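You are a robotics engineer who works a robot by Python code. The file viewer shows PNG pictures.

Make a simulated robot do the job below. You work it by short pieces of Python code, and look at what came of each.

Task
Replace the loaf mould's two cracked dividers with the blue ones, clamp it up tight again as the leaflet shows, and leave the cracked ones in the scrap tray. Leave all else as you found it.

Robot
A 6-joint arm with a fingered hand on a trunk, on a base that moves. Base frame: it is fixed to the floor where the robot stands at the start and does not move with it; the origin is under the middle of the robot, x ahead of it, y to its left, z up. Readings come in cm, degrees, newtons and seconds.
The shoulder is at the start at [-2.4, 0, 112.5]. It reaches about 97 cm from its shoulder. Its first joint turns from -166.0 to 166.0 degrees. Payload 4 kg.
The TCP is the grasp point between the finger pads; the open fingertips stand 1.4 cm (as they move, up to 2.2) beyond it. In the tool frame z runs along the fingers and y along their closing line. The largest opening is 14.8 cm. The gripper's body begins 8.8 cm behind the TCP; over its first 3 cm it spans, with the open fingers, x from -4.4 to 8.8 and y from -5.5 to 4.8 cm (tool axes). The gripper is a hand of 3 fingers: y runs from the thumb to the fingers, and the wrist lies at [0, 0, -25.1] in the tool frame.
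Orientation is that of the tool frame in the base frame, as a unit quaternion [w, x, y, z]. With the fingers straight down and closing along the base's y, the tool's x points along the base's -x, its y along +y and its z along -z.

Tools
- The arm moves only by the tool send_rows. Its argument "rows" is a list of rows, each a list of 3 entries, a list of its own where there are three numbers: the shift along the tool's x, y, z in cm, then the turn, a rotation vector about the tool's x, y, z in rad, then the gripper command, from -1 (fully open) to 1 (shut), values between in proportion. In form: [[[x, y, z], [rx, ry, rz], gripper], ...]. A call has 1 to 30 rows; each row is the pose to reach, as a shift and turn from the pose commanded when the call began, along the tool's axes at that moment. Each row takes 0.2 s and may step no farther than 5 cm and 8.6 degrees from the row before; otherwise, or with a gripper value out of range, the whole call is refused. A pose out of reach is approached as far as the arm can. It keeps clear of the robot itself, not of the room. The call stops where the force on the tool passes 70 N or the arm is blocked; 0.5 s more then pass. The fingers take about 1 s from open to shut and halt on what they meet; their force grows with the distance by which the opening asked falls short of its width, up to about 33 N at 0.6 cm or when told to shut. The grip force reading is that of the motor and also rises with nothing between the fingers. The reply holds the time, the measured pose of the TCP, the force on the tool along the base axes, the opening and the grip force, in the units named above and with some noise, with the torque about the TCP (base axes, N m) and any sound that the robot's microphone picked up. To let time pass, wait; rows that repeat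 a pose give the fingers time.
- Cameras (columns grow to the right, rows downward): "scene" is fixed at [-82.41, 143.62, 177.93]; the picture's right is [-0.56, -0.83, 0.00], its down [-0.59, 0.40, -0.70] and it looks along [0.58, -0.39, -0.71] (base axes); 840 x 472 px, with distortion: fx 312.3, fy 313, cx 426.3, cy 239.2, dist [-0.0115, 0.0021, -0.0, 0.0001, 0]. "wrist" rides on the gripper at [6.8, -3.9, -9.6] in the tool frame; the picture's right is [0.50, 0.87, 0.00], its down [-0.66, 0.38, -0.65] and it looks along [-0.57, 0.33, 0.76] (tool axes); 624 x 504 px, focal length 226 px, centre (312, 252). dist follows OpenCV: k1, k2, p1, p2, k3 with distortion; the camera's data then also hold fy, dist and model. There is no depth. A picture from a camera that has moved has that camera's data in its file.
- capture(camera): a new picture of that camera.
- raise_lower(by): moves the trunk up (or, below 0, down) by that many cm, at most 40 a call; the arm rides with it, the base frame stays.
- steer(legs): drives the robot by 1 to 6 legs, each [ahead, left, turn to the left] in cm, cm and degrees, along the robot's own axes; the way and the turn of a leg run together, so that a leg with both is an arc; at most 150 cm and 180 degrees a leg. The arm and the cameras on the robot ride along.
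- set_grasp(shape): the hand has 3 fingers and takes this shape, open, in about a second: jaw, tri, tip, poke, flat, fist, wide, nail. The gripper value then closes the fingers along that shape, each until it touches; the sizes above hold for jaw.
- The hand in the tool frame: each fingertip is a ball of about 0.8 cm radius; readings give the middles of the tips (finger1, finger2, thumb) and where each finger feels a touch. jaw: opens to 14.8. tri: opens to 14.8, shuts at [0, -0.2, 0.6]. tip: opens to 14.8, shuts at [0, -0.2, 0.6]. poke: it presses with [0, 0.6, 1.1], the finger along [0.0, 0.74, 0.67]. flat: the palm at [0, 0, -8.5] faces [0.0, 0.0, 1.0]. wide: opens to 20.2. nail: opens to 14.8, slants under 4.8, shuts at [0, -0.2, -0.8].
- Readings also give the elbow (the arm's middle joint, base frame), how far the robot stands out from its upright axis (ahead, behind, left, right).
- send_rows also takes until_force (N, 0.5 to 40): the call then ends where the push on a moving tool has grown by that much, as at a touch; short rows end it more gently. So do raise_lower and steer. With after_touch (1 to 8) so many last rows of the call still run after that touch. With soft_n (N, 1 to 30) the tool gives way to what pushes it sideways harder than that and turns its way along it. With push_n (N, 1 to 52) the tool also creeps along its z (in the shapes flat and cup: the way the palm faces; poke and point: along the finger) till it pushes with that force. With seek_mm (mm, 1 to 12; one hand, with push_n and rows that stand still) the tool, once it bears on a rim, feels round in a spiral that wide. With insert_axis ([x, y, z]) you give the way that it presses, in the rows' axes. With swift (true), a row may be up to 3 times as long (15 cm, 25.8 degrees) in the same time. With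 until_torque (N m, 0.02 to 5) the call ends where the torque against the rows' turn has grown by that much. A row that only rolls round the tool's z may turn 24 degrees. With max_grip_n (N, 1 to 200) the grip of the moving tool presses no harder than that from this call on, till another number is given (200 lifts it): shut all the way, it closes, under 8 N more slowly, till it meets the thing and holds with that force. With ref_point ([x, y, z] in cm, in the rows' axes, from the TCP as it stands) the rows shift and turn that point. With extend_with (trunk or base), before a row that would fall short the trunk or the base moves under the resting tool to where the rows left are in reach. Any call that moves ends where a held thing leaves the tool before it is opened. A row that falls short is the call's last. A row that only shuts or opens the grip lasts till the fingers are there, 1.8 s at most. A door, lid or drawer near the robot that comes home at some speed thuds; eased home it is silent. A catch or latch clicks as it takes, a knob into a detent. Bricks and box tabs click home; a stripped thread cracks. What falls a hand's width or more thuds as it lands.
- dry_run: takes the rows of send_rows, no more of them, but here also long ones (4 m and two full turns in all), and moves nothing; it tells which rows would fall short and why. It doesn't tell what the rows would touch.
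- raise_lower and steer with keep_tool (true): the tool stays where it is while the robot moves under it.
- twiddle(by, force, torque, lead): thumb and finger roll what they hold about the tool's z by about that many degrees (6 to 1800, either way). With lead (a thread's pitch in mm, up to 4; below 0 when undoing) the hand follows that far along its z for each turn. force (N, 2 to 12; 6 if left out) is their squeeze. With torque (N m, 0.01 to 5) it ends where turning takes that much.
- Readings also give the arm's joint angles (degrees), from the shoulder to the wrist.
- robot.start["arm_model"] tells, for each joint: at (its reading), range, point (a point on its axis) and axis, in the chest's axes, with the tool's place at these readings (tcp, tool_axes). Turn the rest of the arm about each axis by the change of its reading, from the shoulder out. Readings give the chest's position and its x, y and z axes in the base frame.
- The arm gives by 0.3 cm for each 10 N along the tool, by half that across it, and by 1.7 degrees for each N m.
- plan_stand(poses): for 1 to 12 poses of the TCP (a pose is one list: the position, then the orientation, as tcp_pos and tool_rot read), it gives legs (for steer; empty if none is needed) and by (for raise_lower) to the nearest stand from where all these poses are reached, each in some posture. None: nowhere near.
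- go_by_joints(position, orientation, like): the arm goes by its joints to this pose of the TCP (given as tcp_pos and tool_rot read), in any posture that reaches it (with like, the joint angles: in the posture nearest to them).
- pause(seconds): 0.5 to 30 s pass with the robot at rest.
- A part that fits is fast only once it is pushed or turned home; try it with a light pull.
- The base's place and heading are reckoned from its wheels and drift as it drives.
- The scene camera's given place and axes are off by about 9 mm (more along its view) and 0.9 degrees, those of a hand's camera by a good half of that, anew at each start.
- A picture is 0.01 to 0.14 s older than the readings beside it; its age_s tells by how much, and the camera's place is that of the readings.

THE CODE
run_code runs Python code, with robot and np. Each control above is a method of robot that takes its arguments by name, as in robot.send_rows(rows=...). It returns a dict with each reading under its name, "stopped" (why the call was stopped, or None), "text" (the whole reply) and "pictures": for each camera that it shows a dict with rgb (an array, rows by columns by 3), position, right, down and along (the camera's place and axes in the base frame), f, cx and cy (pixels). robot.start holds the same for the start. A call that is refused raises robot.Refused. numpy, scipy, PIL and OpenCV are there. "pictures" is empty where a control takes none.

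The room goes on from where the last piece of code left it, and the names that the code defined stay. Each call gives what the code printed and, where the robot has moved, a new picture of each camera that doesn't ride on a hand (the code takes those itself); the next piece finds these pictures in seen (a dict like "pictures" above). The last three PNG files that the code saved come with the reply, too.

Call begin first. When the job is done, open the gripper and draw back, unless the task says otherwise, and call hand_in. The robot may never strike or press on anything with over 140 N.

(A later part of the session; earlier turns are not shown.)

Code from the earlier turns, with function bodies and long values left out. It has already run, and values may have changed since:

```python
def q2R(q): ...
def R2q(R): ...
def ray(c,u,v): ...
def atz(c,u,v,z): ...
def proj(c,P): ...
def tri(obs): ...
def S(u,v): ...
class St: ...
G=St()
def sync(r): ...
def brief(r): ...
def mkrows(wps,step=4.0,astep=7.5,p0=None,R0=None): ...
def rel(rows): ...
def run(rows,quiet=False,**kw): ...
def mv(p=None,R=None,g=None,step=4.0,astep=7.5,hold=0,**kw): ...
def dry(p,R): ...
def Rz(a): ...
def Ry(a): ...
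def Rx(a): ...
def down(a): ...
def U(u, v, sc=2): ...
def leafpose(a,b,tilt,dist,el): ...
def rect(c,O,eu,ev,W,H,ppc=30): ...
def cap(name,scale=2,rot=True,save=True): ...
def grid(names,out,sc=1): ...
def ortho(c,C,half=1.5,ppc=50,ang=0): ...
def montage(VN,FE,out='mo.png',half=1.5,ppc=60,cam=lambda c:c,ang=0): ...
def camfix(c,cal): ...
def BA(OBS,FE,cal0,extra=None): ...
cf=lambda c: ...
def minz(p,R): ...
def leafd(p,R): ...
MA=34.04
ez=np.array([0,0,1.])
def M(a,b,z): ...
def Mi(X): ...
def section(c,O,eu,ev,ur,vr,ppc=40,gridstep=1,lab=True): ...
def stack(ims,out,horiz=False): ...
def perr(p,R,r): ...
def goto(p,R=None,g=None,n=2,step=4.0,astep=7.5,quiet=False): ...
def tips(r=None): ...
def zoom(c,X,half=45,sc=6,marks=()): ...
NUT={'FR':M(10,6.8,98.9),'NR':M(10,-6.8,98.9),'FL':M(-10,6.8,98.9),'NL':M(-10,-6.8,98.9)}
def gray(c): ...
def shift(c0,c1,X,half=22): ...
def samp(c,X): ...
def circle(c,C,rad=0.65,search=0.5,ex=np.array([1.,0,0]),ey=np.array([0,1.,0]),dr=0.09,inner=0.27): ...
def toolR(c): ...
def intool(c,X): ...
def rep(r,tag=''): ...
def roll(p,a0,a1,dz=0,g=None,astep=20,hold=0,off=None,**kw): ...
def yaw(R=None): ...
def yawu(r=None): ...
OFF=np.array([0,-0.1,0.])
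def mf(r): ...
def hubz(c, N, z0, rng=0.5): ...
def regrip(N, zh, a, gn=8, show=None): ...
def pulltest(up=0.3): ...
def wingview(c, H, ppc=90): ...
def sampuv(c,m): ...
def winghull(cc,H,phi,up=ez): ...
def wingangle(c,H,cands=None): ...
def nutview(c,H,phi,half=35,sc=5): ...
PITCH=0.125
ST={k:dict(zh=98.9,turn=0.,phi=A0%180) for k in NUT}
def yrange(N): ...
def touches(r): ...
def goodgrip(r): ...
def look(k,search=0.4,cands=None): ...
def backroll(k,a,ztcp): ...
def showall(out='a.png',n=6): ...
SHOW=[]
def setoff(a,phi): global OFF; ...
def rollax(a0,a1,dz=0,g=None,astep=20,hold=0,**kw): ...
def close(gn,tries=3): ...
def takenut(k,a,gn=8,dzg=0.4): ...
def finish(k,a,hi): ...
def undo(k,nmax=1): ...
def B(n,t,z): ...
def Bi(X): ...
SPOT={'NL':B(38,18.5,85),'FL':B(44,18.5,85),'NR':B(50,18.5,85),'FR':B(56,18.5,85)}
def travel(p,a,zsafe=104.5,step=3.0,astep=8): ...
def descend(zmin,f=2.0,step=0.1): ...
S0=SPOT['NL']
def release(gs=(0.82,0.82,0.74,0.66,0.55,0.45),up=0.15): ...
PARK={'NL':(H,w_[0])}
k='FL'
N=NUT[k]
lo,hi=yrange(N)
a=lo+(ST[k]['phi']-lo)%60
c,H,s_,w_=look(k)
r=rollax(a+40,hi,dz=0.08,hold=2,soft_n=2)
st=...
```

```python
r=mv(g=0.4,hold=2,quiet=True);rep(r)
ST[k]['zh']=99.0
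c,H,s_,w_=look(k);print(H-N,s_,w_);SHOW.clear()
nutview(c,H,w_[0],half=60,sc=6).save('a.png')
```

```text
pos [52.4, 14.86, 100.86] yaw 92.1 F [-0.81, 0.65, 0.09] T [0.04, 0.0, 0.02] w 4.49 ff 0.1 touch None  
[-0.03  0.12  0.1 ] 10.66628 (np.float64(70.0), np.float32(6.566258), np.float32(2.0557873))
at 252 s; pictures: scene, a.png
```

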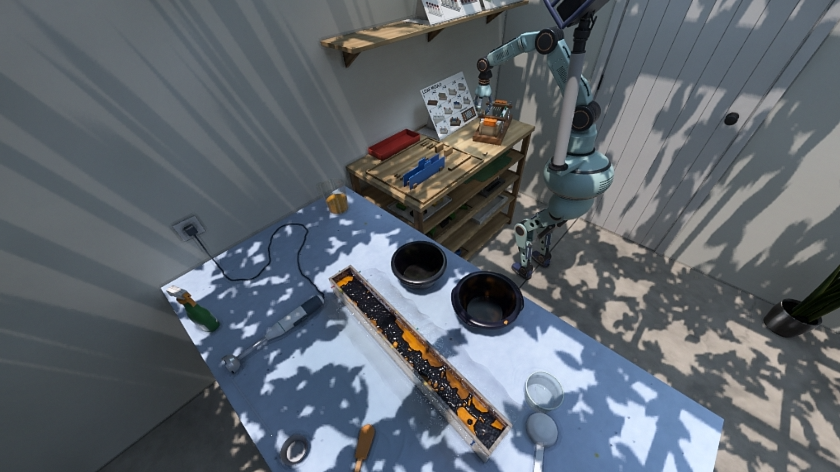

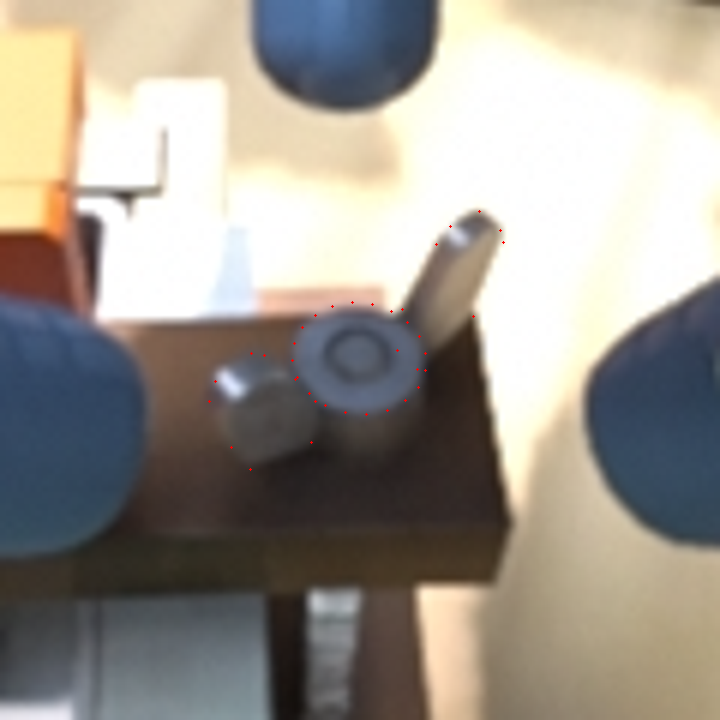

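```python
ST[k].update(phi=70.,turn=306.,zh=99.0)
def finish(k,a,hi):
    S_=ST[k];up=0
    if S_['turn']+hi-a>1000:
        r=pulltest(0.3);up=0.3
        if mf(r)[2]>-2:
            r=pulltest(0.25);up=0.55
            if mf(r)[2]>-2:
                print('FREE?',{a:round(float(b),2) for a,b in S_.items()},hi-a)
                return 'free' if goodgrip(r) and r['grip_width']>0.45 else 'slipped'
    run(([(G.p-[0,0,up],G.R,1.0)]*2 if up else [])+[(G.p-[0,0,up],G.R,0.4)]*2,quiet=True)
    exp=S_['phi']+hi-a;S_['zh']+=PITCH*(hi-a)/360
    c,H,s_,w_=look(k,cands=exp+np.arange(-60,21,2.))
    S_['turn']+=w_[0]-S_['phi'];S_['phi']=w_[0]%180
    print(k,'lag %.0f'%(exp-w_[0]),'scores',np.array(w_[1:]),{a:round(float(b),2) for a,b in S_.items()},'hub',(H-NUT[k])[:2],'tool',intool(c,H))
    return 'on'
def takenut(k,a,gn=8,dzg=0.4):
    S_=ST[k];ztcp=max(99.62,S_['zh']+dzg);setoff(a,S_['phi'])
    backroll(k,a,ztcp)
    for it in range(4):
        c,H,s_,w_=look(k,cands=S_['phi']+np.arange(-20,21,2.));t=intool(c,H);e=t[:2]-OFF[:2];ez_=ztcp-G.p[2]
        if (np.linalg.norm(e)<0.12 and abs(ez_)<0.11) or s_<5.5 or it==3: break
        SHOW.pop()
        mv(G.p+0.8*(G.R@[e[0],e[1],0]+[0,0,ez_]),hold=1,quiet=True)
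    print('  hub',(H-NUT[k])[:2],'sc %.1f'%s_,'tool',t,'phi %.0f'%w_[0],'it',it)
    r=close(gn);rep(r,'  grip')
    return r
def undo(k,nmax=1):
    S_=ST[k];lo,hi=yrange(NUT[k])
    for i in range(nmax):
        a=lo+(S_['phi']-lo)%60
        r=takenut(k,a)
        if not goodgrip(r): print('BAD GRIP');return 'bad'
        early=S_['turn']<800
        r=rollax(a,hi,dz=0 if early else PITCH*(hi-a)/360,hold=2,soft_n=4 if early else 2.5);rep(r,'  turned')
        if r['stopped']: return 'stop'
        st=finish(k,a,hi)
        if st!='on': return st
    return 'on'
st=undo(k,5);print(st);showall()
c=cap('x',save=False);zoom(c,c['tp']-ez,half=50,sc=6).save('b.png')
```

```text
hub [-0.03 -0.05] sc 7.6 tool [-0.15  0.09  0.51] phi 70 it 1
  grip pos [52.58, 14.49, 99.56] yaw 129.8 F [0.42, -0.07, -0.12] T [-0.03, 0.01, -0.02] w 1.64 ff 7.7 touch [[1.08, 1.07, 1.51], [-1.47, 0.98, 1.5], [-0.42, -0.75, 0.55]]  
BAD GRIP
bad
at 260 s; pictures: scene, a.png, b.png
```

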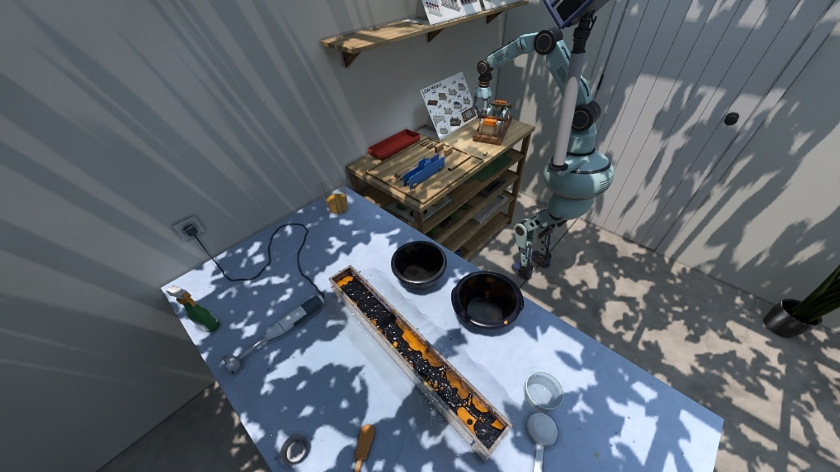

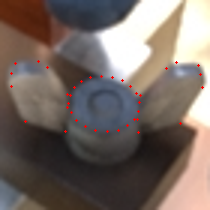

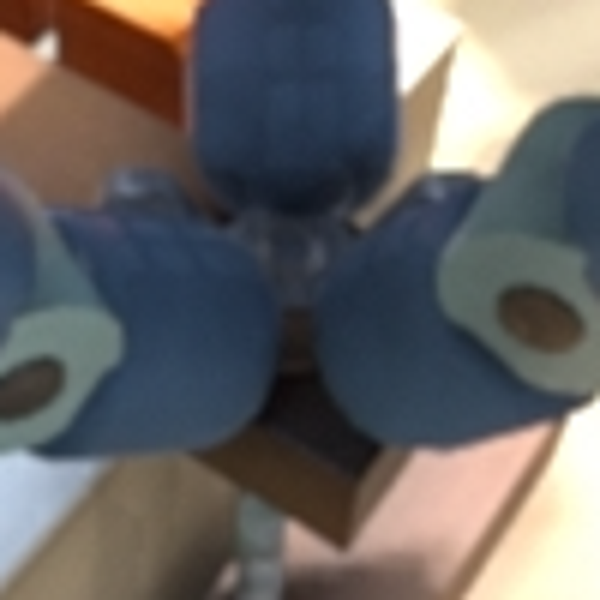

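```python
def close(gn,tries=4):
    r=mv(g=1,hold=3,quiet=True,max_grip_n=gn)
    for i in range(tries):
        if goodgrip(r) and r['finger_force']>0.55*gn and max(t[2] for t in touches(r))<1.05: break
        up=0.08 if (i>0 and any(t is not None and t[2]>1.15 for t in touches(r))) else 0
        r=mv(G.p+[0,0,up],hold=3,quiet=True)
    return r
def stroke(k,a):
    S_=ST[k];lo,hi=yrange(NUT[k]);early=S_['turn']<800
    r=rollax(a,hi,dz=0.04 if early else PITCH*(hi-a)/360,hold=2,soft_n=4 if early else 2.5);rep(r,'  turned')
    if r['stopped']: return 'stop'
    return finish(k,a,hi)
def undo(k,nmax=1):
    S_=ST[k];lo,hi=yrange(NUT[k])
    for i in range(nmax):
        a=lo+(S_['phi']-lo)%60
        r=takenut(k,a)
        if not goodgrip(r): print('BAD GRIP');return 'bad'
        st=stroke(k,a)
        if st!='on': return st
    return 'on'
r=close(8);rep(r);st='bad'
if goodgrip(r): st=stroke(k,-230)
if st=='on': st=undo(k,4)
print(st);showall()
c=cap('x',save=False);zoom(c,c['tp']-ez,half=50,sc=6).save('b.png')
```

```text
pos [52.62, 14.53, 99.57] yaw 129.9 F [3.06, 0.69, -0.12] T [0.04, -0.08, -0.05] w 1.52 ff 8.0 touch [[0.35, 0.54, 0.34], [-0.64, 0.42, 0.52], [-0.38, -0.79, 0.46]]  
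  turned pos [52.61, 14.45, 99.72] yaw 92.3 F [1.9, -1.45, 0.95] T [-0.05, 0.01, -0.01] w 1.53 ff 8.0 touch [[0.43, 0.3, 0.45], [-0.73, 0.44, 0.51], [-0.33, -0.55, 0.49]]  
FL lag -2 scores [6.55 2.65] {'zh': 99.11, 'turn': 629.9, 'phi': 33.9} hub [ 0.04 -0.05] tool [-0.01  0.04  0.38]
  hub [ 0.13 -0.02] sc 13.2 tool [ 0.07 -0.05  0.62] phi 34 it 1
  grip pos [52.5, 14.57, 99.7] yaw 153.9 F [0.07, 0.55, 0.02] T [-0.01, 0.0, -0.01] w 1.78 ff 5.4 touch [[0.58, 0.17, 0.56], [-0.75, 1.09, 0.52], [0.45, -1.29, 0.5]]  
BAD GRIP
bad
at 279 s; pictures: scene, a.png, b.png
```

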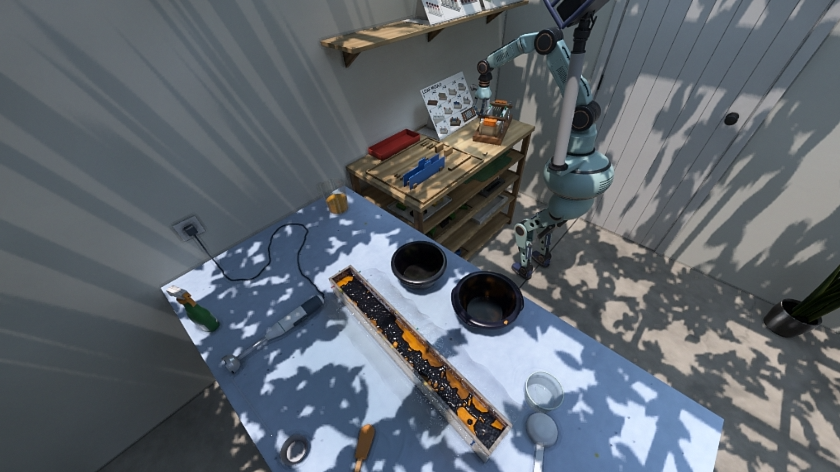

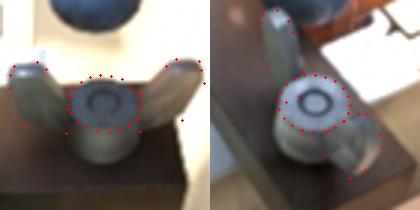

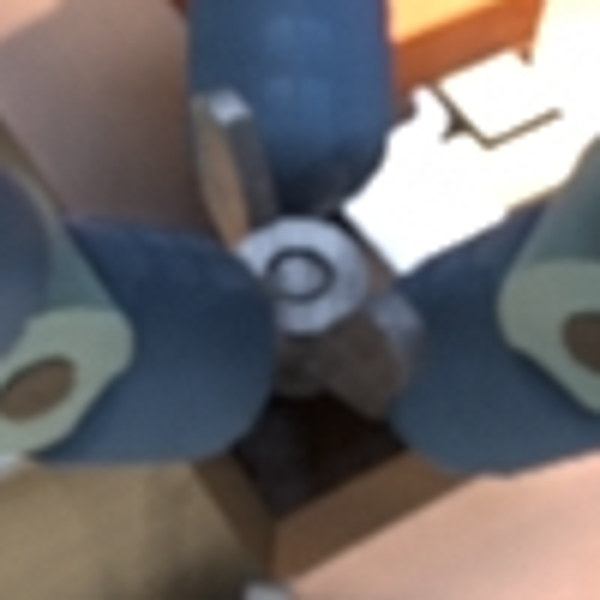

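```python
def goodgrip(r):
    t=touches(r); return all(x is not None and np.hypot(x[0],x[1])<1.55 for x in t)
st=stroke(k,-206)
if st=='on': st=undo(k,4)
print(st);showall()
c=cap('x',save=False);zoom(c,c['tp']-ez,half=50,sc=6).save('b.png')
```

```text
turned pos [52.61, 14.69, 99.66] yaw 92.1 F [-1.22, 2.14, 0.1] T [-0.01, 0.01, -0.05] w 1.78 ff 8.1 touch [[0.58, 0.41, 0.58], [-0.84, 0.94, 0.41], [0.49, -1.07, 0.41]]  
FL lag 2 scores [6.56 2.56] {'zh': 99.22, 'turn': 925.8, 'phi': 149.8} hub [0.05 0.01] tool [-0.05 -0.17  0.52]
  hub [ 0.14 -0.02] sc 11.1 tool [-0.06 -0.04  0.45] phi 150 it 0
  grip pos [52.59, 14.48, 99.62] yaw 149.6 F [-0.69, -0.45, 0.77] T [-0.01, -0.02, -0.01] w 1.36 ff 8.0 touch [[0.7, 0.22, 0.58], [-0.62, 0.29, 0.5], [-0.12, -0.72, 0.67]]  
  turned pos [52.35, 14.68, 99.65] yaw 91.9 F [-2.06, -1.52, 0.24] T [-0.04, 0.01, -0.05] w 1.18 ff 6.6 touch [[0.89, 0.13, 0.47], [-0.75, 0.15, 0.5], [0.14, -0.78, 0.68]]  
  pull pos [52.42, 14.64, 99.76] yaw 91.9 F [-1.4, -1.1, -5.55] T [0.0, 0.02, -0.03] w 1.26 ff 7.7 touch [[1.02, 0.0, 0.59], [-0.81, 0.09, 0.49], [0.13, -0.81, 0.61]]  
FL lag 2 scores [5.75 2.56] {'zh': 99.32, 'turn': 1225.9, 'phi': 89.9} hub [ 0.07 -0.04] tool [ 0.13 -0.08  0.3 ]
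  hub [0.09 0.06] sc 11.0 tool [-0.04  0.01  0.39] phi 90 it 3
  grip pos [52.58, 14.65, 99.66] yaw 150.0 F [0.89, 0.65, 0.21] T [0.01, -0.02, -0.02] w 0.89 ff 7.7 touch [[0.35, 0.36, 0.57], [-0.73, 0.42, 0.6], [-0.28, -0.69, 0.62]]  
  turned pos [52.68, 14.6, 99.84] yaw 91.9 F [2.33, -0.35, 0.13] T [0.01, -0.03, -0.03] w 0.84 ff 8.0 touch [[0.56, 0.61, 0.49], [-0.6, 0.46, 0.64], [-0.2, -0.52, 0.58]]  
  pull pos [52.53, 14.66, 100.06] yaw 91.9 F [2.76, -1.59, -1.19] T [0.0, -0.02, -0.01] w 0.82 ff 8.1 touch [[0.52, 0.59, 0.51], [-0.62, 0.53, 0.65], [-0.11, -0.54, 0.7]]  
  pull pos [52.58, 14.54, 100.24] yaw 91.9 F [3.81, 0.26, -1.17] T [0.03, -0.06, 0.0] w 0.79 ff 8.1 touch [[0.55, 0.54, 0.54], [-0.58, 0.48, 0.62], [-0.15, -0.48, 0.7]]  
FREE? {'zh': 99.32, 'turn': 1225.9, 'phi': 89.9} 302.0
free
at 317 s; pictures: scene, a.png, b.png
```

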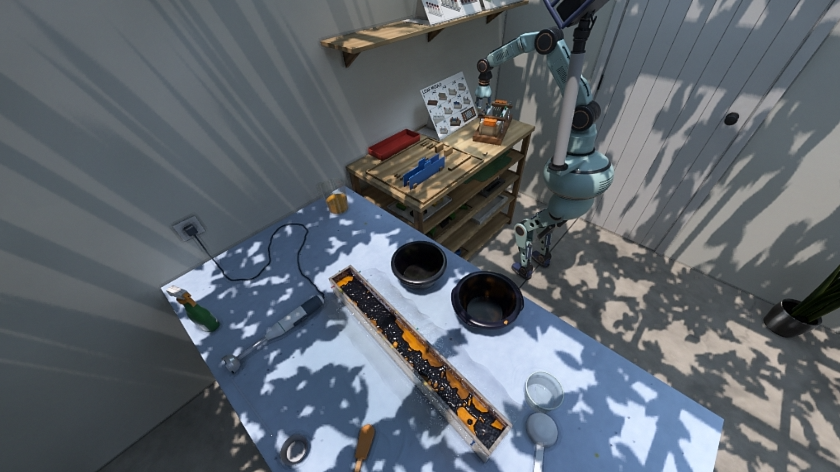

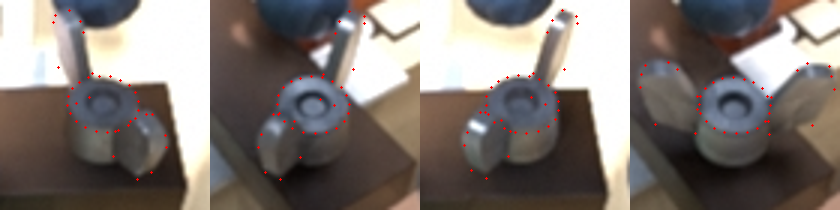

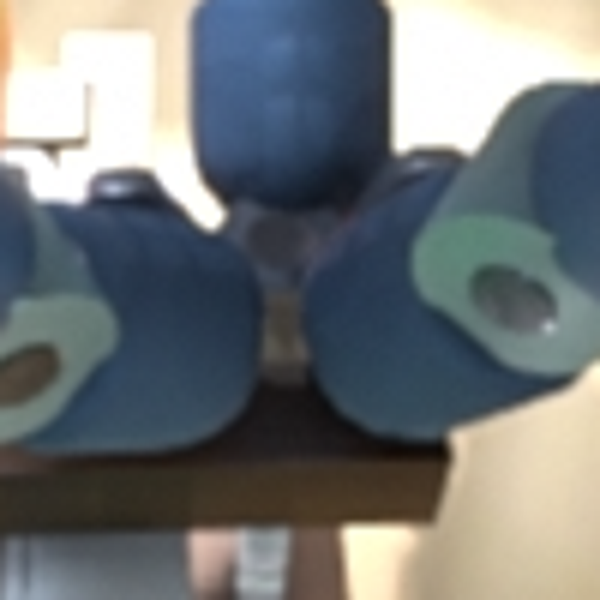

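```python
def liftoff():
    F=mf(G.last);d=np.clip(np.array([F[0],F[1],0])/50,-0.1,0.1)
    r=mv(G.p+d+[0,0,0.1],hold=1,quiet=True)
    r=mv(G.p+[0,0,1.8],step=0.2,hold=2,quiet=True,until_force=5);rep(r,'lifted')
    return r
def park(k):
    S0=SPOT[k]
    r=travel(S0+[0,0,2.4],-45);rep(r,'over spot')
    if not goodgrip(r): return 'lost'
    r=mv([S0[0],S0[1],85.9],step=0.1,until_force=2,quiet=True)
    r=release();r=mv(G.p+[0,0,1.0],hold=1,quiet=True)
    c=cap('x',save=False);H,s_=circle(c,[S0[0],S0[1],85.85],search=0.7);w_=wingangle(c,H);print(H,s_,w_)
    PARK[k]=(H,w_[0]);nutview(c,H,w_[0],half=50,sc=6).save('c.png')
r=liftoff()
if goodgrip(r) and not r['stopped']: print(park(k))
```

```text
lifted pos [52.57, 14.6, 102.26] yaw 91.9 F [0.17, -0.19, -0.18] T [0.03, 0.02, -0.01] w 0.91 ff 5.6 touch [[0.61, 0.73, 0.61], [-0.62, 0.68, 0.6], [-0.25, -0.52, 0.62]]  
over spot pos [37.95, 29.02, 87.61] yaw -44.9 F [-0.3, 0.6, 0.5] T [0.0, -0.04, 0.02] w 0.81 ff 5.8 touch [[0.62, 0.76, 0.5], [-0.55, 0.6, 0.56], [-0.17, -0.46, 0.55]]  
t 328.4 pos [37.66, 29.3, 86.54] F [0.2, -0.5, 0.3] T [-0.01, 0.0, -0.01] w 0.82 ff 5.7 stop stopped in row 11: the force on the tool changed by as much as was asked; the commanded pose now lies on the row's line, as far along as the tool got
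   | touch: [[0.63, 0.66, 0.5], [-0.55, 0.64, 0.57], [-0.17, -0.49, 0.69]]
[38.09 29.43 85.85] 13.313205 (np.float64(78.0), np.float32(2.8277292), np.float32(1.7333922))
None
at 332 s; pictures: scene, c.png
```

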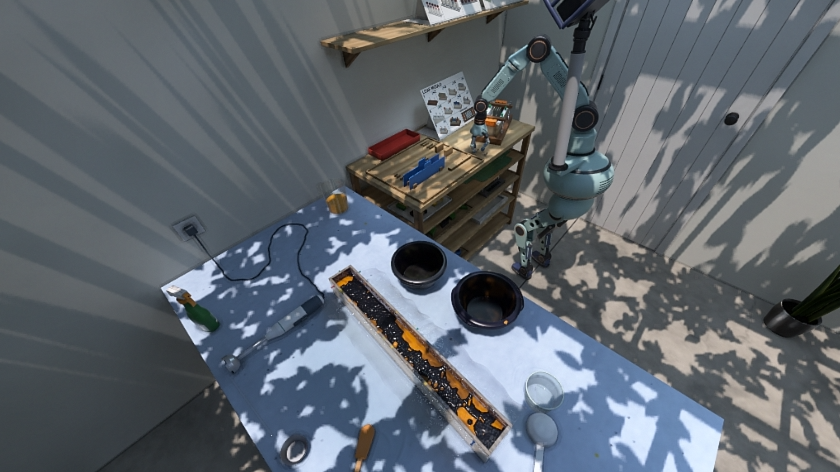

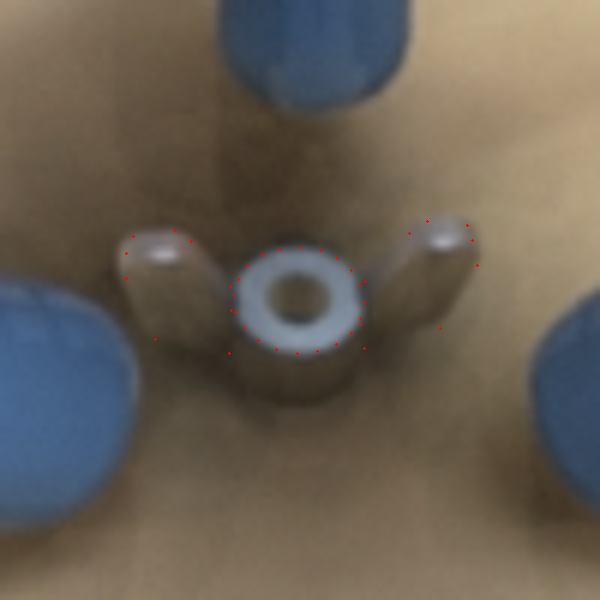

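```python
k='NR';N=NUT[k];lo,hi=yrange(N);a=lo+(ST[k]['phi']-lo)%60;print(lo,hi,a)
r=travel([N[0],N[1],102],a);rep(r)
c,H,s_,w_=look(k);print(H-N,s_,w_)
st=undo(k,6);print(st);showall()
c=cap('x',save=False);zoom(c,c['tp']-ez,half=50,sc=6).save('b.png')
```

```text
-266.93230811065274 67.06769188934729 -235.95999999999998
 pos [52.37, -9.84, 101.83] yaw 124.1 F [0.0, -0.5, 0.1] T [-0.03, -0.03, -0.03] w 4.13 ff 0.2 touch None  
[ 0.02 -0.05  0.  ] 10.380297 (np.float64(124.0), np.float32(5.9004607), np.float32(2.1829538))
  hub [-0.05  0.  ] sc 10.2 tool [ 0.06 -0.02  0.74] phi 124 it 3
  grip pos [52.26, -9.51, 99.63] yaw 124.1 F [-0.15, 0.36, 0.33] T [0.05, 0.02, -0.02] w 0.96 ff 5.7 touch [[0.83, 0.17, 0.57], [-0.46, 0.27, 0.57], [0.08, -0.68, 0.74]]  
  turned pos [52.42, -9.35, 99.82] yaw 66.9 F [1.23, 2.6, 0.58] T [0.0, -0.06, -0.02] w 0.8 ff 8.0 touch [[0.9, 0.23, 0.6], [-0.56, 0.22, 1.04], [0.09, -0.74, 0.72]]  
NR lag 6 scores [3.7  1.75] {'zh': 99.01, 'turn': 297.03, 'phi': 61.07} hub [0.01 0.07] tool [0.03 0.03 0.64]
  hub [-0.09  0.01] sc 9.6 tool [-0.12  0.07  0.66] phi 63 it 2
  grip pos [52.53, -9.75, 99.79] yaw 121.0 F [0.18, -0.79, 0.53] T [-0.02, 0.0, 0.0] w 1.1 ff 8.2 touch [[0.39, 0.46, 0.68], [-0.68, 0.35, 0.68], [-0.26, -0.87, 0.56]]  
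  turned pos [52.23, -9.78, 99.86] yaw 66.7 F [-1.83, -4.53, 1.75] T [-0.04, -0.03, -0.03] w 1.06 ff 8.0 touch [[0.35, 0.11, 0.7], [-0.7, 0.26, 0.76], [-0.34, -0.91, 0.66]]  
NR lag 2 scores [3.68 1.78] {'zh': 99.11, 'turn': 601.03, 'phi': 5.07} hub [0.01 0.11] tool [-0.28 -0.02  0.76]
  hub [-0.04  0.01] sc 10.7 tool [0.13 0.11 0.5 ] phi 5 it 1
  grip pos [52.46, -9.18, 99.54] yaw 125.5 F [0.48, 0.44, 0.93] T [0.0, -0.04, -0.02] w 1.24 ff 7.6 touch [[0.81, 0.45, 0.48], [-0.38, 0.38, 0.49], [0.11, -0.56, 0.65]]  
t 377.6 pos [52.02, -9.74, 99.67] F [-0.9, -2.4, 2.1] T [0.0, -0.03, 0.0] w 1.14 ff 8.0 stop stopped in row 10: the held thing left the tool; the commanded pose is now the measured one
   | touch: [[0.71, 0.32, 0.51], [-0.45, 0.44, 0.66], [0.08, -0.28, 0.59]]
  turned pos [52.02, -9.74, 99.67] yaw -78.4 F [-0.9, -2.4, 2.1] T [0.0, -0.03, 0.0] w 1.14 ff 8.0 touch [[0.71, 0.32, 0.51], [-0.45, 0.44, 0.66], [0.08, -0.28, 0.59]] stopped in row 10: the held thing left the tool; the commanded pose is now the measured one 
stop
at 378 s; pictures: scene, a.png, b.png
```

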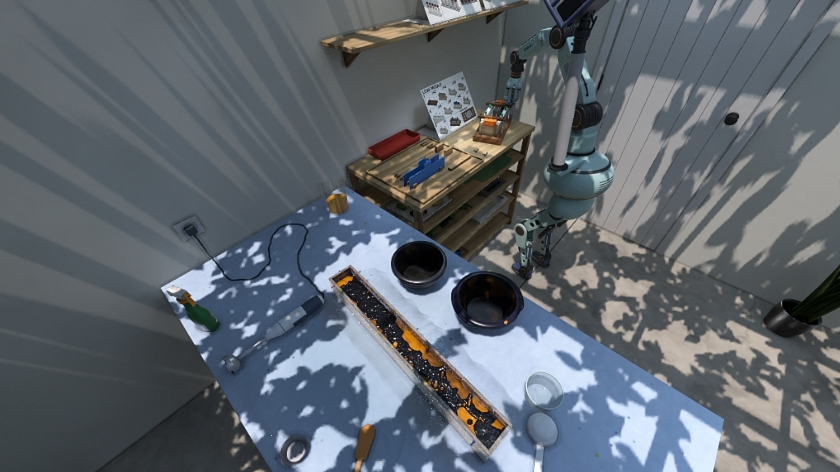

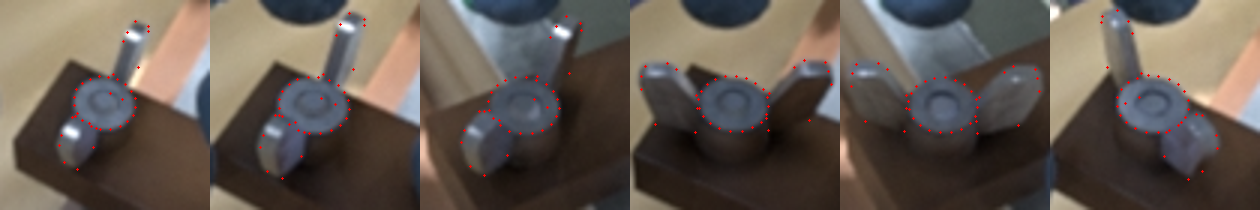

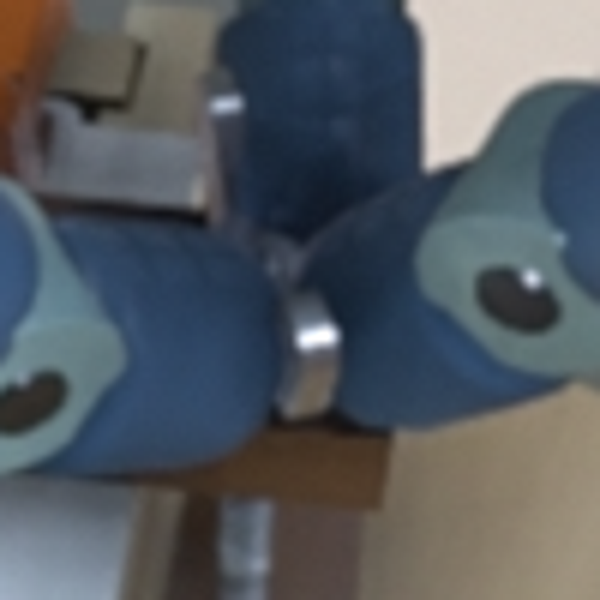

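```python
def stroke(k,a):
    S_=ST[k];lo,hi=yrange(NUT[k]);early=S_['turn']<800
    for it in range(3):
        a1=yawu()
        r=rollax(a1,hi,dz=0.04 if early else PITCH*(hi-a1)/360,hold=2,soft_n=4 if early else 2.5);rep(r,'  turned')
        if not r['stopped']: break
        if not('held thing' in r['stopped'] and goodgrip(r)): return 'stop'
    return finish(k,a,hi)
st=stroke(k,-234.9)
if st=='on': st=undo(k,4)
print(st);showall()
c=cap('x',save=False);zoom(c,c['tp']-ez,half=50,sc=6).save('b.png')
```

```text
turned pos [52.71, -9.56, 99.85] yaw 67.0 F [6.86, 1.35, 1.55] T [0.0, -0.06, -0.05] w 1.13 ff 8.1 touch [[0.74, 0.26, 0.52], [-0.66, 0.35, 0.53], [0.06, -0.35, 0.61]]  
NR lag 24 scores [5.29 2.23] {'zh': 99.22, 'turn': 879.0, 'phi': 103.04} hub [ 0.03 -0.06] tool [0.14 0.17 0.65]
  hub [0.07 0.  ] sc 9.5 tool [0.02 0.03 0.49] phi 103 it 3
  grip pos [52.44, -9.51, 99.68] yaw 103.2 F [-0.32, 0.48, 0.18] T [-0.02, 0.04, 0.03] w 1.31 ff 4.9 touch [[1.05, 0.03, 0.36], [-0.8, 0.29, 0.62], [-0.04, -0.65, 0.61]]  
  turned pos [52.34, -9.26, 99.82] yaw 67.2 F [-1.52, -2.39, 0.97] T [-0.02, 0.0, -0.02] w 1.2 ff 8.4 touch [[0.59, 0.14, 0.4], [-0.42, 0.14, 0.58], [0.06, -0.85, 0.7]]  
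  pull pos [52.38, -9.38, 100.09] yaw 66.7 F [-0.67, -2.2, -2.26] T [-0.04, -0.02, -0.07] w 1.12 ff 8.3 touch [[0.81, 0.21, 0.83], [-0.28, 0.19, 0.7], [0.07, -0.71, 0.98]]  
NR lag 14 scores [2.28 1.5 ] {'zh': 99.33, 'turn': 1189.03, 'phi': 53.07} hub [ 0.03 -0.01] tool [ 0.32 -0.25  0.48]
  hub [0.04 0.01] sc 10.8 tool [-0.11  0.09  0.42] phi 53 it 3
  grip pos [52.58, -9.58, 99.63] yaw 113.1 F [1.02, 0.19, 0.23] T [-0.01, -0.02, 0.01] w 0.89 ff 7.7 touch [[0.45, 0.37, 0.47], [-0.75, 0.45, 0.57], [-0.21, -0.64, 0.67]]  
  turned pos [52.58, -9.65, 99.79] yaw 67.2 F [2.53, -0.59, 0.24] T [0.01, 0.0, 0.02] w 0.92 ff 8.0 touch [[0.53, 0.42, 0.51], [-0.56, 0.41, 0.56], [-0.09, -0.5, 0.65]]  
  pull pos [52.52, -9.56, 100.03] yaw 66.9 F [0.54, -0.44, -0.4] T [0.0, -0.03, -0.02] w 0.98 ff 5.8 touch [[0.65, 0.47, 0.4], [-0.65, 0.52, 0.65], [-0.05, -0.47, 0.57]]  
  pull pos [52.53, -9.74, 100.35] yaw 66.9 F [0.84, -0.17, -0.31] T [-0.01, 0.01, 0.04] w 0.76 ff 5.2 touch [[0.48, 0.49, 0.46], [-0.59, 0.55, 0.62], [-0.03, -0.44, 0.72]]  
FREE? {'zh': 99.33, 'turn': 1189.03, 'phi': 53.07} 314.0
free
at 419 s; pictures: scene, a.png, b.png
```

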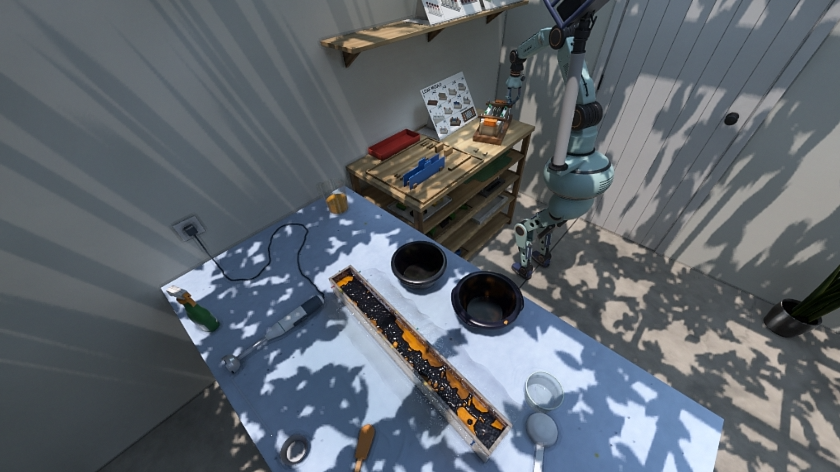

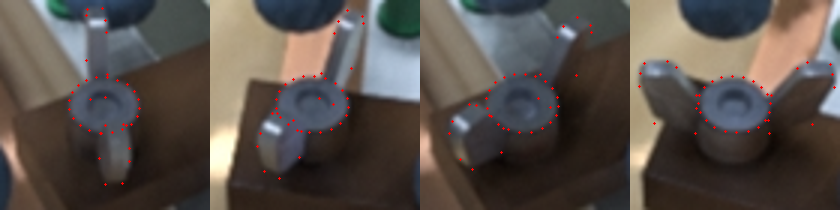

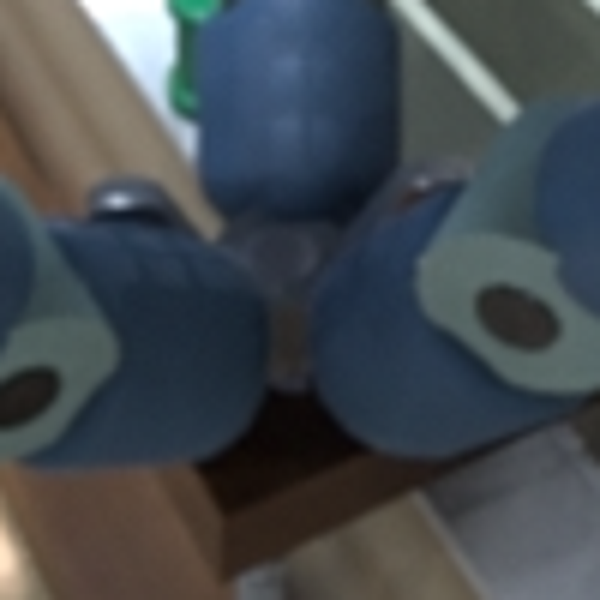

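```python
r=liftoff()
if goodgrip(r) and not r['stopped']: print(park(k))
```

```text
lifted pos [52.59, -9.62, 102.08] yaw 66.9 F [-0.18, 0.04, -0.2] T [0.03, 0.05, 0.02] w 0.92 ff 5.7 touch [[0.47, 0.55, 0.49], [-0.58, 0.54, 0.66], [0.01, -0.55, 0.59]]  
over spot pos [43.24, 30.65, 87.54] yaw -44.9 F [1.7, -0.5, -1.2] T [0.0, 0.01, 0.02] w 0.92 ff 5.8 touch [[0.45, 0.51, 0.58], [-0.62, 0.46, 0.61], [-0.1, -0.42, 0.62]]  
t 429.7 pos [43.26, 30.67, 86.45] F [0.3, 0.2, -0.2] T [0.01, 0.01, 0.05] w 1.04 ff 6.8 stop stopped in row 13: the force on the tool changed by as much as was asked; the commanded pose now lies on the row's line, as far along as the tool got
   | touch: [[0.47, 0.53, 0.44], [-0.61, 0.5, 0.6], [-0.1, -0.39, 0.72]]
[43.69 30.89 85.85] 10.27577 (np.float64(78.0), np.float32(3.6100593), np.float32(2.5202937))
None
at 433 s; pictures: scene, c.png
```

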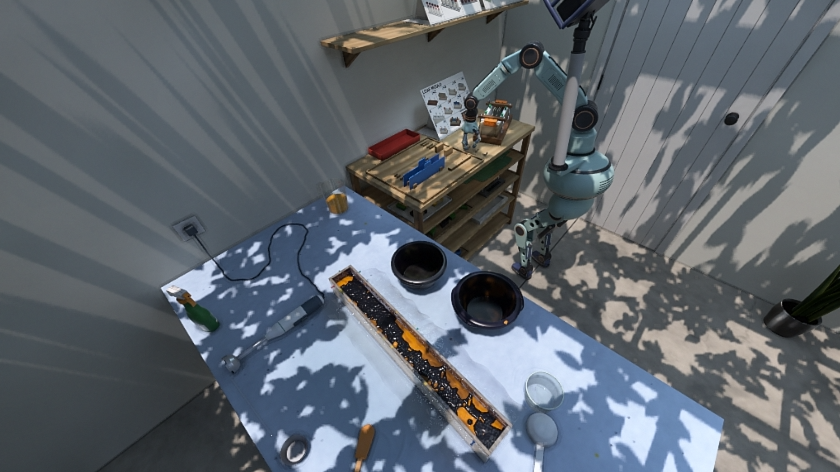

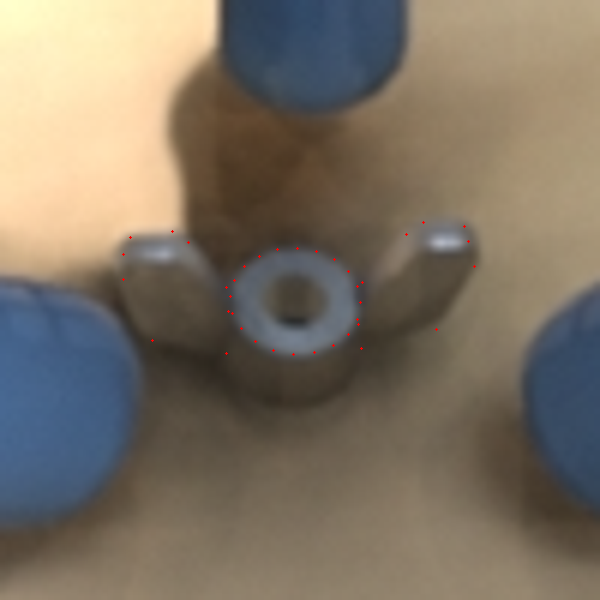

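```python
k='FR';N=NUT[k];lo,hi=yrange(N);a=lo+(ST[k]['phi']-lo)%60;print(lo,hi,a)
r=travel([N[0],N[1],102],a);rep(r)
c,H,s_,w_=look(k);print(H-N,s_,w_)
st=undo(k,6);print(st);showall()
c=cap('x',save=False);zoom(c,c['tp']-ez,half=50,sc=6).save('b.png')
```

```text
-258.71574995900704 75.28425004099297 -235.95999999999998
 pos [63.55, -1.85, 102.23] yaw 124.1 F [-0.1, 0.5, -0.5] T [0.01, -0.02, -0.02] w 4.13 ff 0.0 touch None  
[-0.1   0.12  0.  ] 11.213942 (np.float64(124.0), np.float32(4.9610043), np.float32(2.8227684))
  hub [-0.01  0.12] sc 9.2 tool [ 0.01 -0.36  0.8 ] phi 124 it 3
  grip pos [63.28, -1.98, 99.94] yaw 124.2 F [-0.43, 0.03, 0.32] T [-0.01, -0.02, -0.02] w 1.0 ff 5.2 touch [[0.48, 0.2, 0.87], [-0.45, 0.08, 0.64], [0.13, -0.91, 0.89]]  
  turned pos [63.5, -1.64, 100.13] yaw 75.0 F [-4.83, 2.6, 0.0] T [-0.03, 0.0, -0.06] w 0.64 ff 8.0 touch [None, None, [-0.34, -0.76, 0.83]]  
FR lag 22 scores [5.74 1.67] {'zh': 99.01, 'turn': 289.24, 'phi': 53.28} hub [0.04 0.09] tool [ 0.11 -0.09  1.07]
  hub [-0.01  0.05] sc 8.8 tool [-0.09  0.07  0.51] phi 53 it 1
  grip pos [63.72, -2.07, 99.68] yaw 113.5 F [0.1, -0.71, 0.85] T [-0.02, -0.02, -0.02] w 1.09 ff 8.3 touch [[0.39, 0.47, 0.68], [-0.7, 0.12, 0.63], [-0.43, -0.94, 0.49]]  
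  turned pos [63.45, -2.01, 99.56] yaw 75.2 F [-3.04, -3.14, -0.45] T [-0.01, 0.04, -0.04] w 1.21 ff 7.7 touch [[0.35, 0.07, 0.53], [-0.7, 0.24, 0.62], [-0.3, -0.87, 0.49]]  
FR lag 2 scores [6.54 2.55] {'zh': 99.12, 'turn': 609.24, 'phi': 13.28} hub [0.02 0.03] tool [-0.07 -0.12  0.62]
  hub [ 0.02 -0.02] sc 10.2 tool [0.11 0.02 0.45] phi 13 it 1
  grip pos [63.7, -1.86, 99.45] yaw 133.2 F [-0.72, 1.09, 0.02] T [-0.02, 0.03, 0.01] w 1.61 ff 8.0 touch [[0.61, 0.52, 0.44], [-0.42, 0.41, 0.32], [0.48, -0.87, 0.42]]  
  turned pos [63.85, -1.95, 99.65] yaw 75.5 F [1.07, 2.22, -0.13] T [0.0, 0.03, -0.03] w 1.51 ff 8.0 touch [[0.6, 0.43, 0.5], [-0.61, 0.54, 0.55], [0.08, -0.62, 0.49]]  
FR lag 6 scores [6.19 2.85] {'zh': 99.22, 'turn': 905.24, 'phi': 129.28} hub [-0.06  0.08] tool [-0.06  0.23  0.34]
  hub [0.03 0.12] sc 9.5 tool [-0.08 -0.11  0.32] phi 129 it 1
  grip pos [63.5, -2.06, 99.59] yaw 129.6 F [0.19, 0.83, -0.17] T [0.02, 0.0, -0.01] w 1.71 ff 5.5 touch [[1.29, 1.16, 1.5], [-1.29, 0.9, 1.47], [-0.24, -1.44, 1.25]]  
BAD GRIP
bad
at 493 s; pictures: scene, a.png, b.png
```

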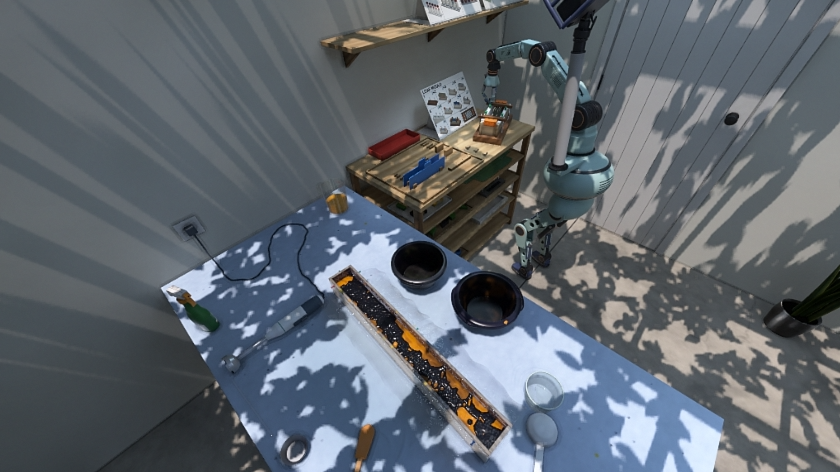

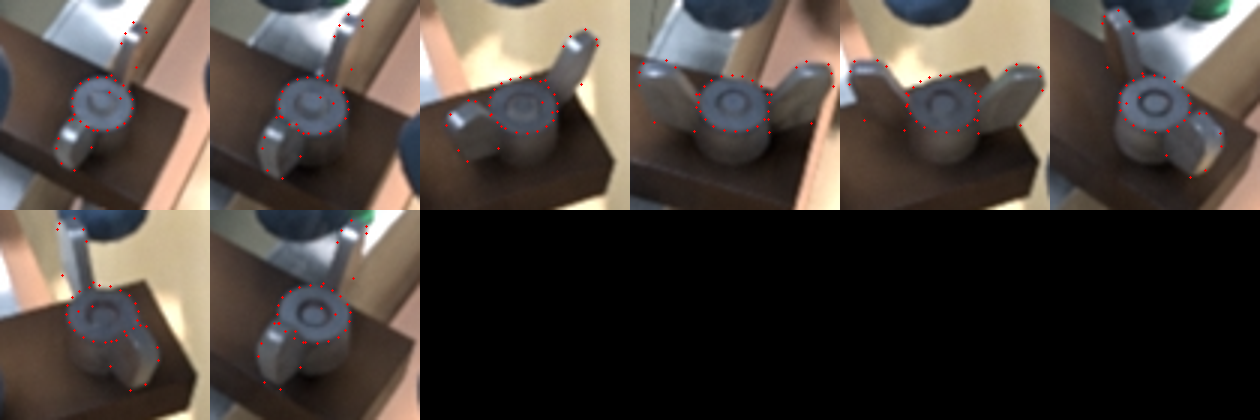

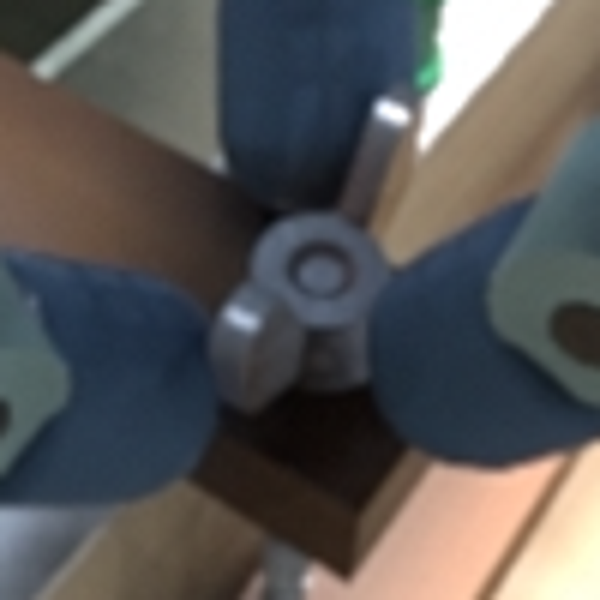

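```python
r=mv(g=0.45,hold=1,quiet=True)
r=takenut(k,lo+(ST[k]['phi']-lo)%60,dzg=0.55)
st='bad'
if goodgrip(r): st=stroke(k,lo+(ST[k]['phi']-lo)%60)
if st=='on': st=undo(k,3)
print(st);showall()
c=cap('x',save=False);zoom(c,c['tp']-ez,half=50,sc=6).save('b.png')
```

```text
hub [0.19 0.06] sc 9.5 tool [ 0.14 -0.15  0.46] phi 129 it 3
  grip pos [63.68, -2.02, 99.69] yaw 129.1 F [-0.15, -0.96, 0.47] T [-0.05, -0.02, -0.03] w 0.94 ff 8.1 touch [[0.51, 0.19, 0.75], [-0.65, 0.31, 0.53], [-0.09, -0.85, 0.58]]  
  turned pos [63.52, -1.85, 99.68] yaw 75.3 F [-1.6, -2.44, -0.03] T [-0.04, 0.06, -0.05] w 0.9 ff 7.9 touch [[0.57, 0.18, 0.73], [-0.61, 0.3, 0.49], [-0.14, -0.78, 0.57]]  
  pull pos [63.57, -2.02, 99.96] yaw 75.3 F [-1.46, -2.2, -5.0] T [0.02, 0.03, -0.03] w 0.79 ff 8.1 touch [[0.6, 0.23, 0.77], [-0.58, 0.33, 0.67], [-0.13, -0.68, 0.56]]  
FR lag 0 scores [4.65 2.29] {'zh': 99.33, 'turn': 1211.24, 'phi': 75.28} hub [ 0.02 -0.06] tool [ 0.1  -0.08  0.64]
  hub [ 0.08 -0.14] sc 10.7 tool [-0.11  0.08  0.34] phi 73 it 2
  grip pos [63.87, -2.14, 99.64] yaw 135.3 F [0.01, -0.02, 0.26] T [0.01, 0.01, 0.01] w 0.91 ff 5.8 touch [[0.25, 0.17, 0.66], [-0.92, 0.36, 0.55], [-0.15, -0.63, 0.65]]  
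  turned pos [63.55, -2.23, 99.72] yaw 75.6 F [0.56, -4.41, 0.18] T [-0.04, -0.01, -0.04] w 0.9 ff 7.8 touch [[0.32, 0.26, 0.59], [-0.8, 0.38, 0.59], [-0.1, -0.76, 0.59]]  
  pull pos [63.43, -2.04, 99.91] yaw 75.6 F [0.5, -3.4, -0.9] T [-0.05, 0.0, -0.01] w 0.95 ff 7.8 touch [[0.33, 0.19, 0.56], [-0.83, 0.26, 0.55], [-0.08, -0.63, 0.66]]  
  pull pos [63.46, -2.12, 100.15] yaw 75.6 F [0.02, -2.68, -1.34] T [-0.07, 0.0, -0.01] w 0.96 ff 8.0 touch [[0.27, 0.3, 0.57], [-0.93, 0.32, 0.56], [-0.22, -0.68, 0.67]]  
FREE? {'zh': 99.33, 'turn': 1211.24, 'phi': 75.28} 300.0
free
at 523 s; pictures: scene, a.png, b.png
```

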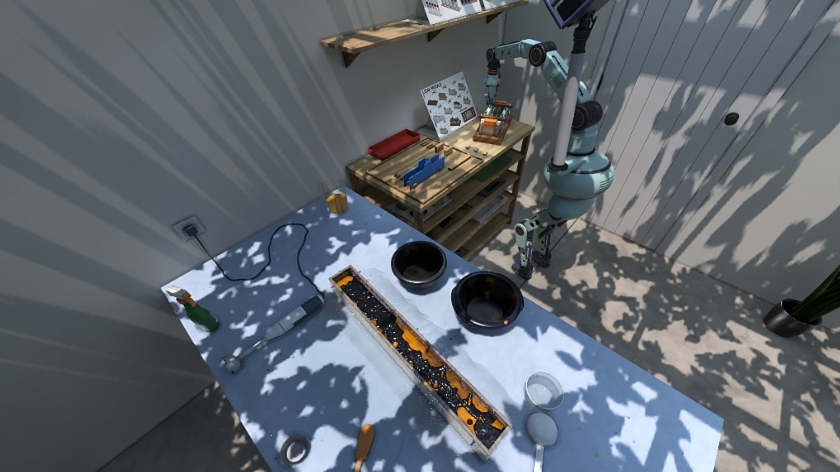

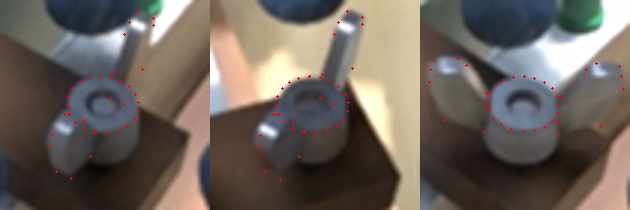

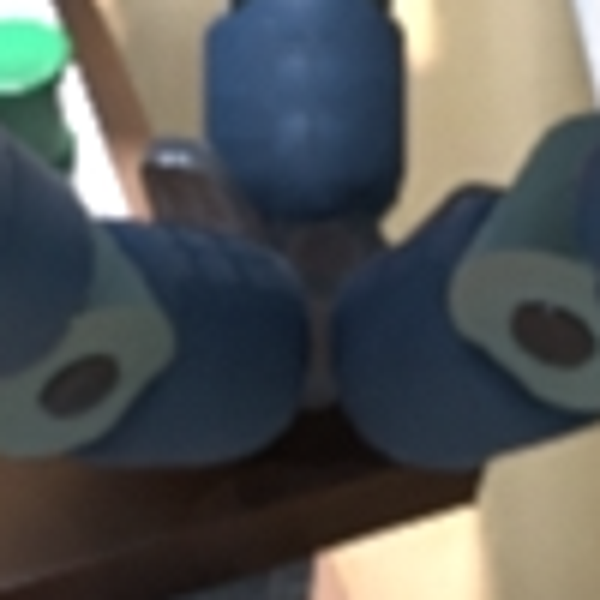

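```python
r=liftoff()
if goodgrip(r) and not r['stopped']:
    print(park(k))
    r=travel(M(0,-3,108),MA-30);mv(g=-1,quiet=True);cap('o1')
```

```text
lifted pos [63.67, -2.06, 102.21] yaw 75.3 F [0.29, -0.13, 0.01] T [-0.01, 0.01, -0.02] w 0.85 ff 7.8 touch [[0.22, 0.29, 0.55], [-0.88, 0.49, 0.59], [-0.16, -0.48, 0.67]]  
over spot pos [49.09, 32.34, 87.46] yaw -45.0 F [-0.9, -0.1, 0.3] T [0.01, 0.0, 0.01] w 0.83 ff 8.0 touch [[0.26, 0.4, 0.64], [-0.91, 0.3, 0.64], [-0.23, -0.54, 0.59]]  
t 534.7 pos [49.38, 32.41, 86.48] F [-0.1, -0.3, -0.1] T [-0.02, -0.03, 0.0] w 0.84 ff 7.1 stop stopped in row 12: the force on the tool changed by as much as was asked; the commanded pose now lies on the row's line, as far along as the tool got
   | touch: [[0.12, 0.48, 0.58], [-0.85, 0.51, 0.67], [-0.17, -0.47, 0.59]]
[49.33 33.   85.85] 6.790122 (np.float64(46.0), np.float32(2.3207982), np.float32(1.9697583))
None
at 544 s; pictures: scene, c.png, o1.png
```

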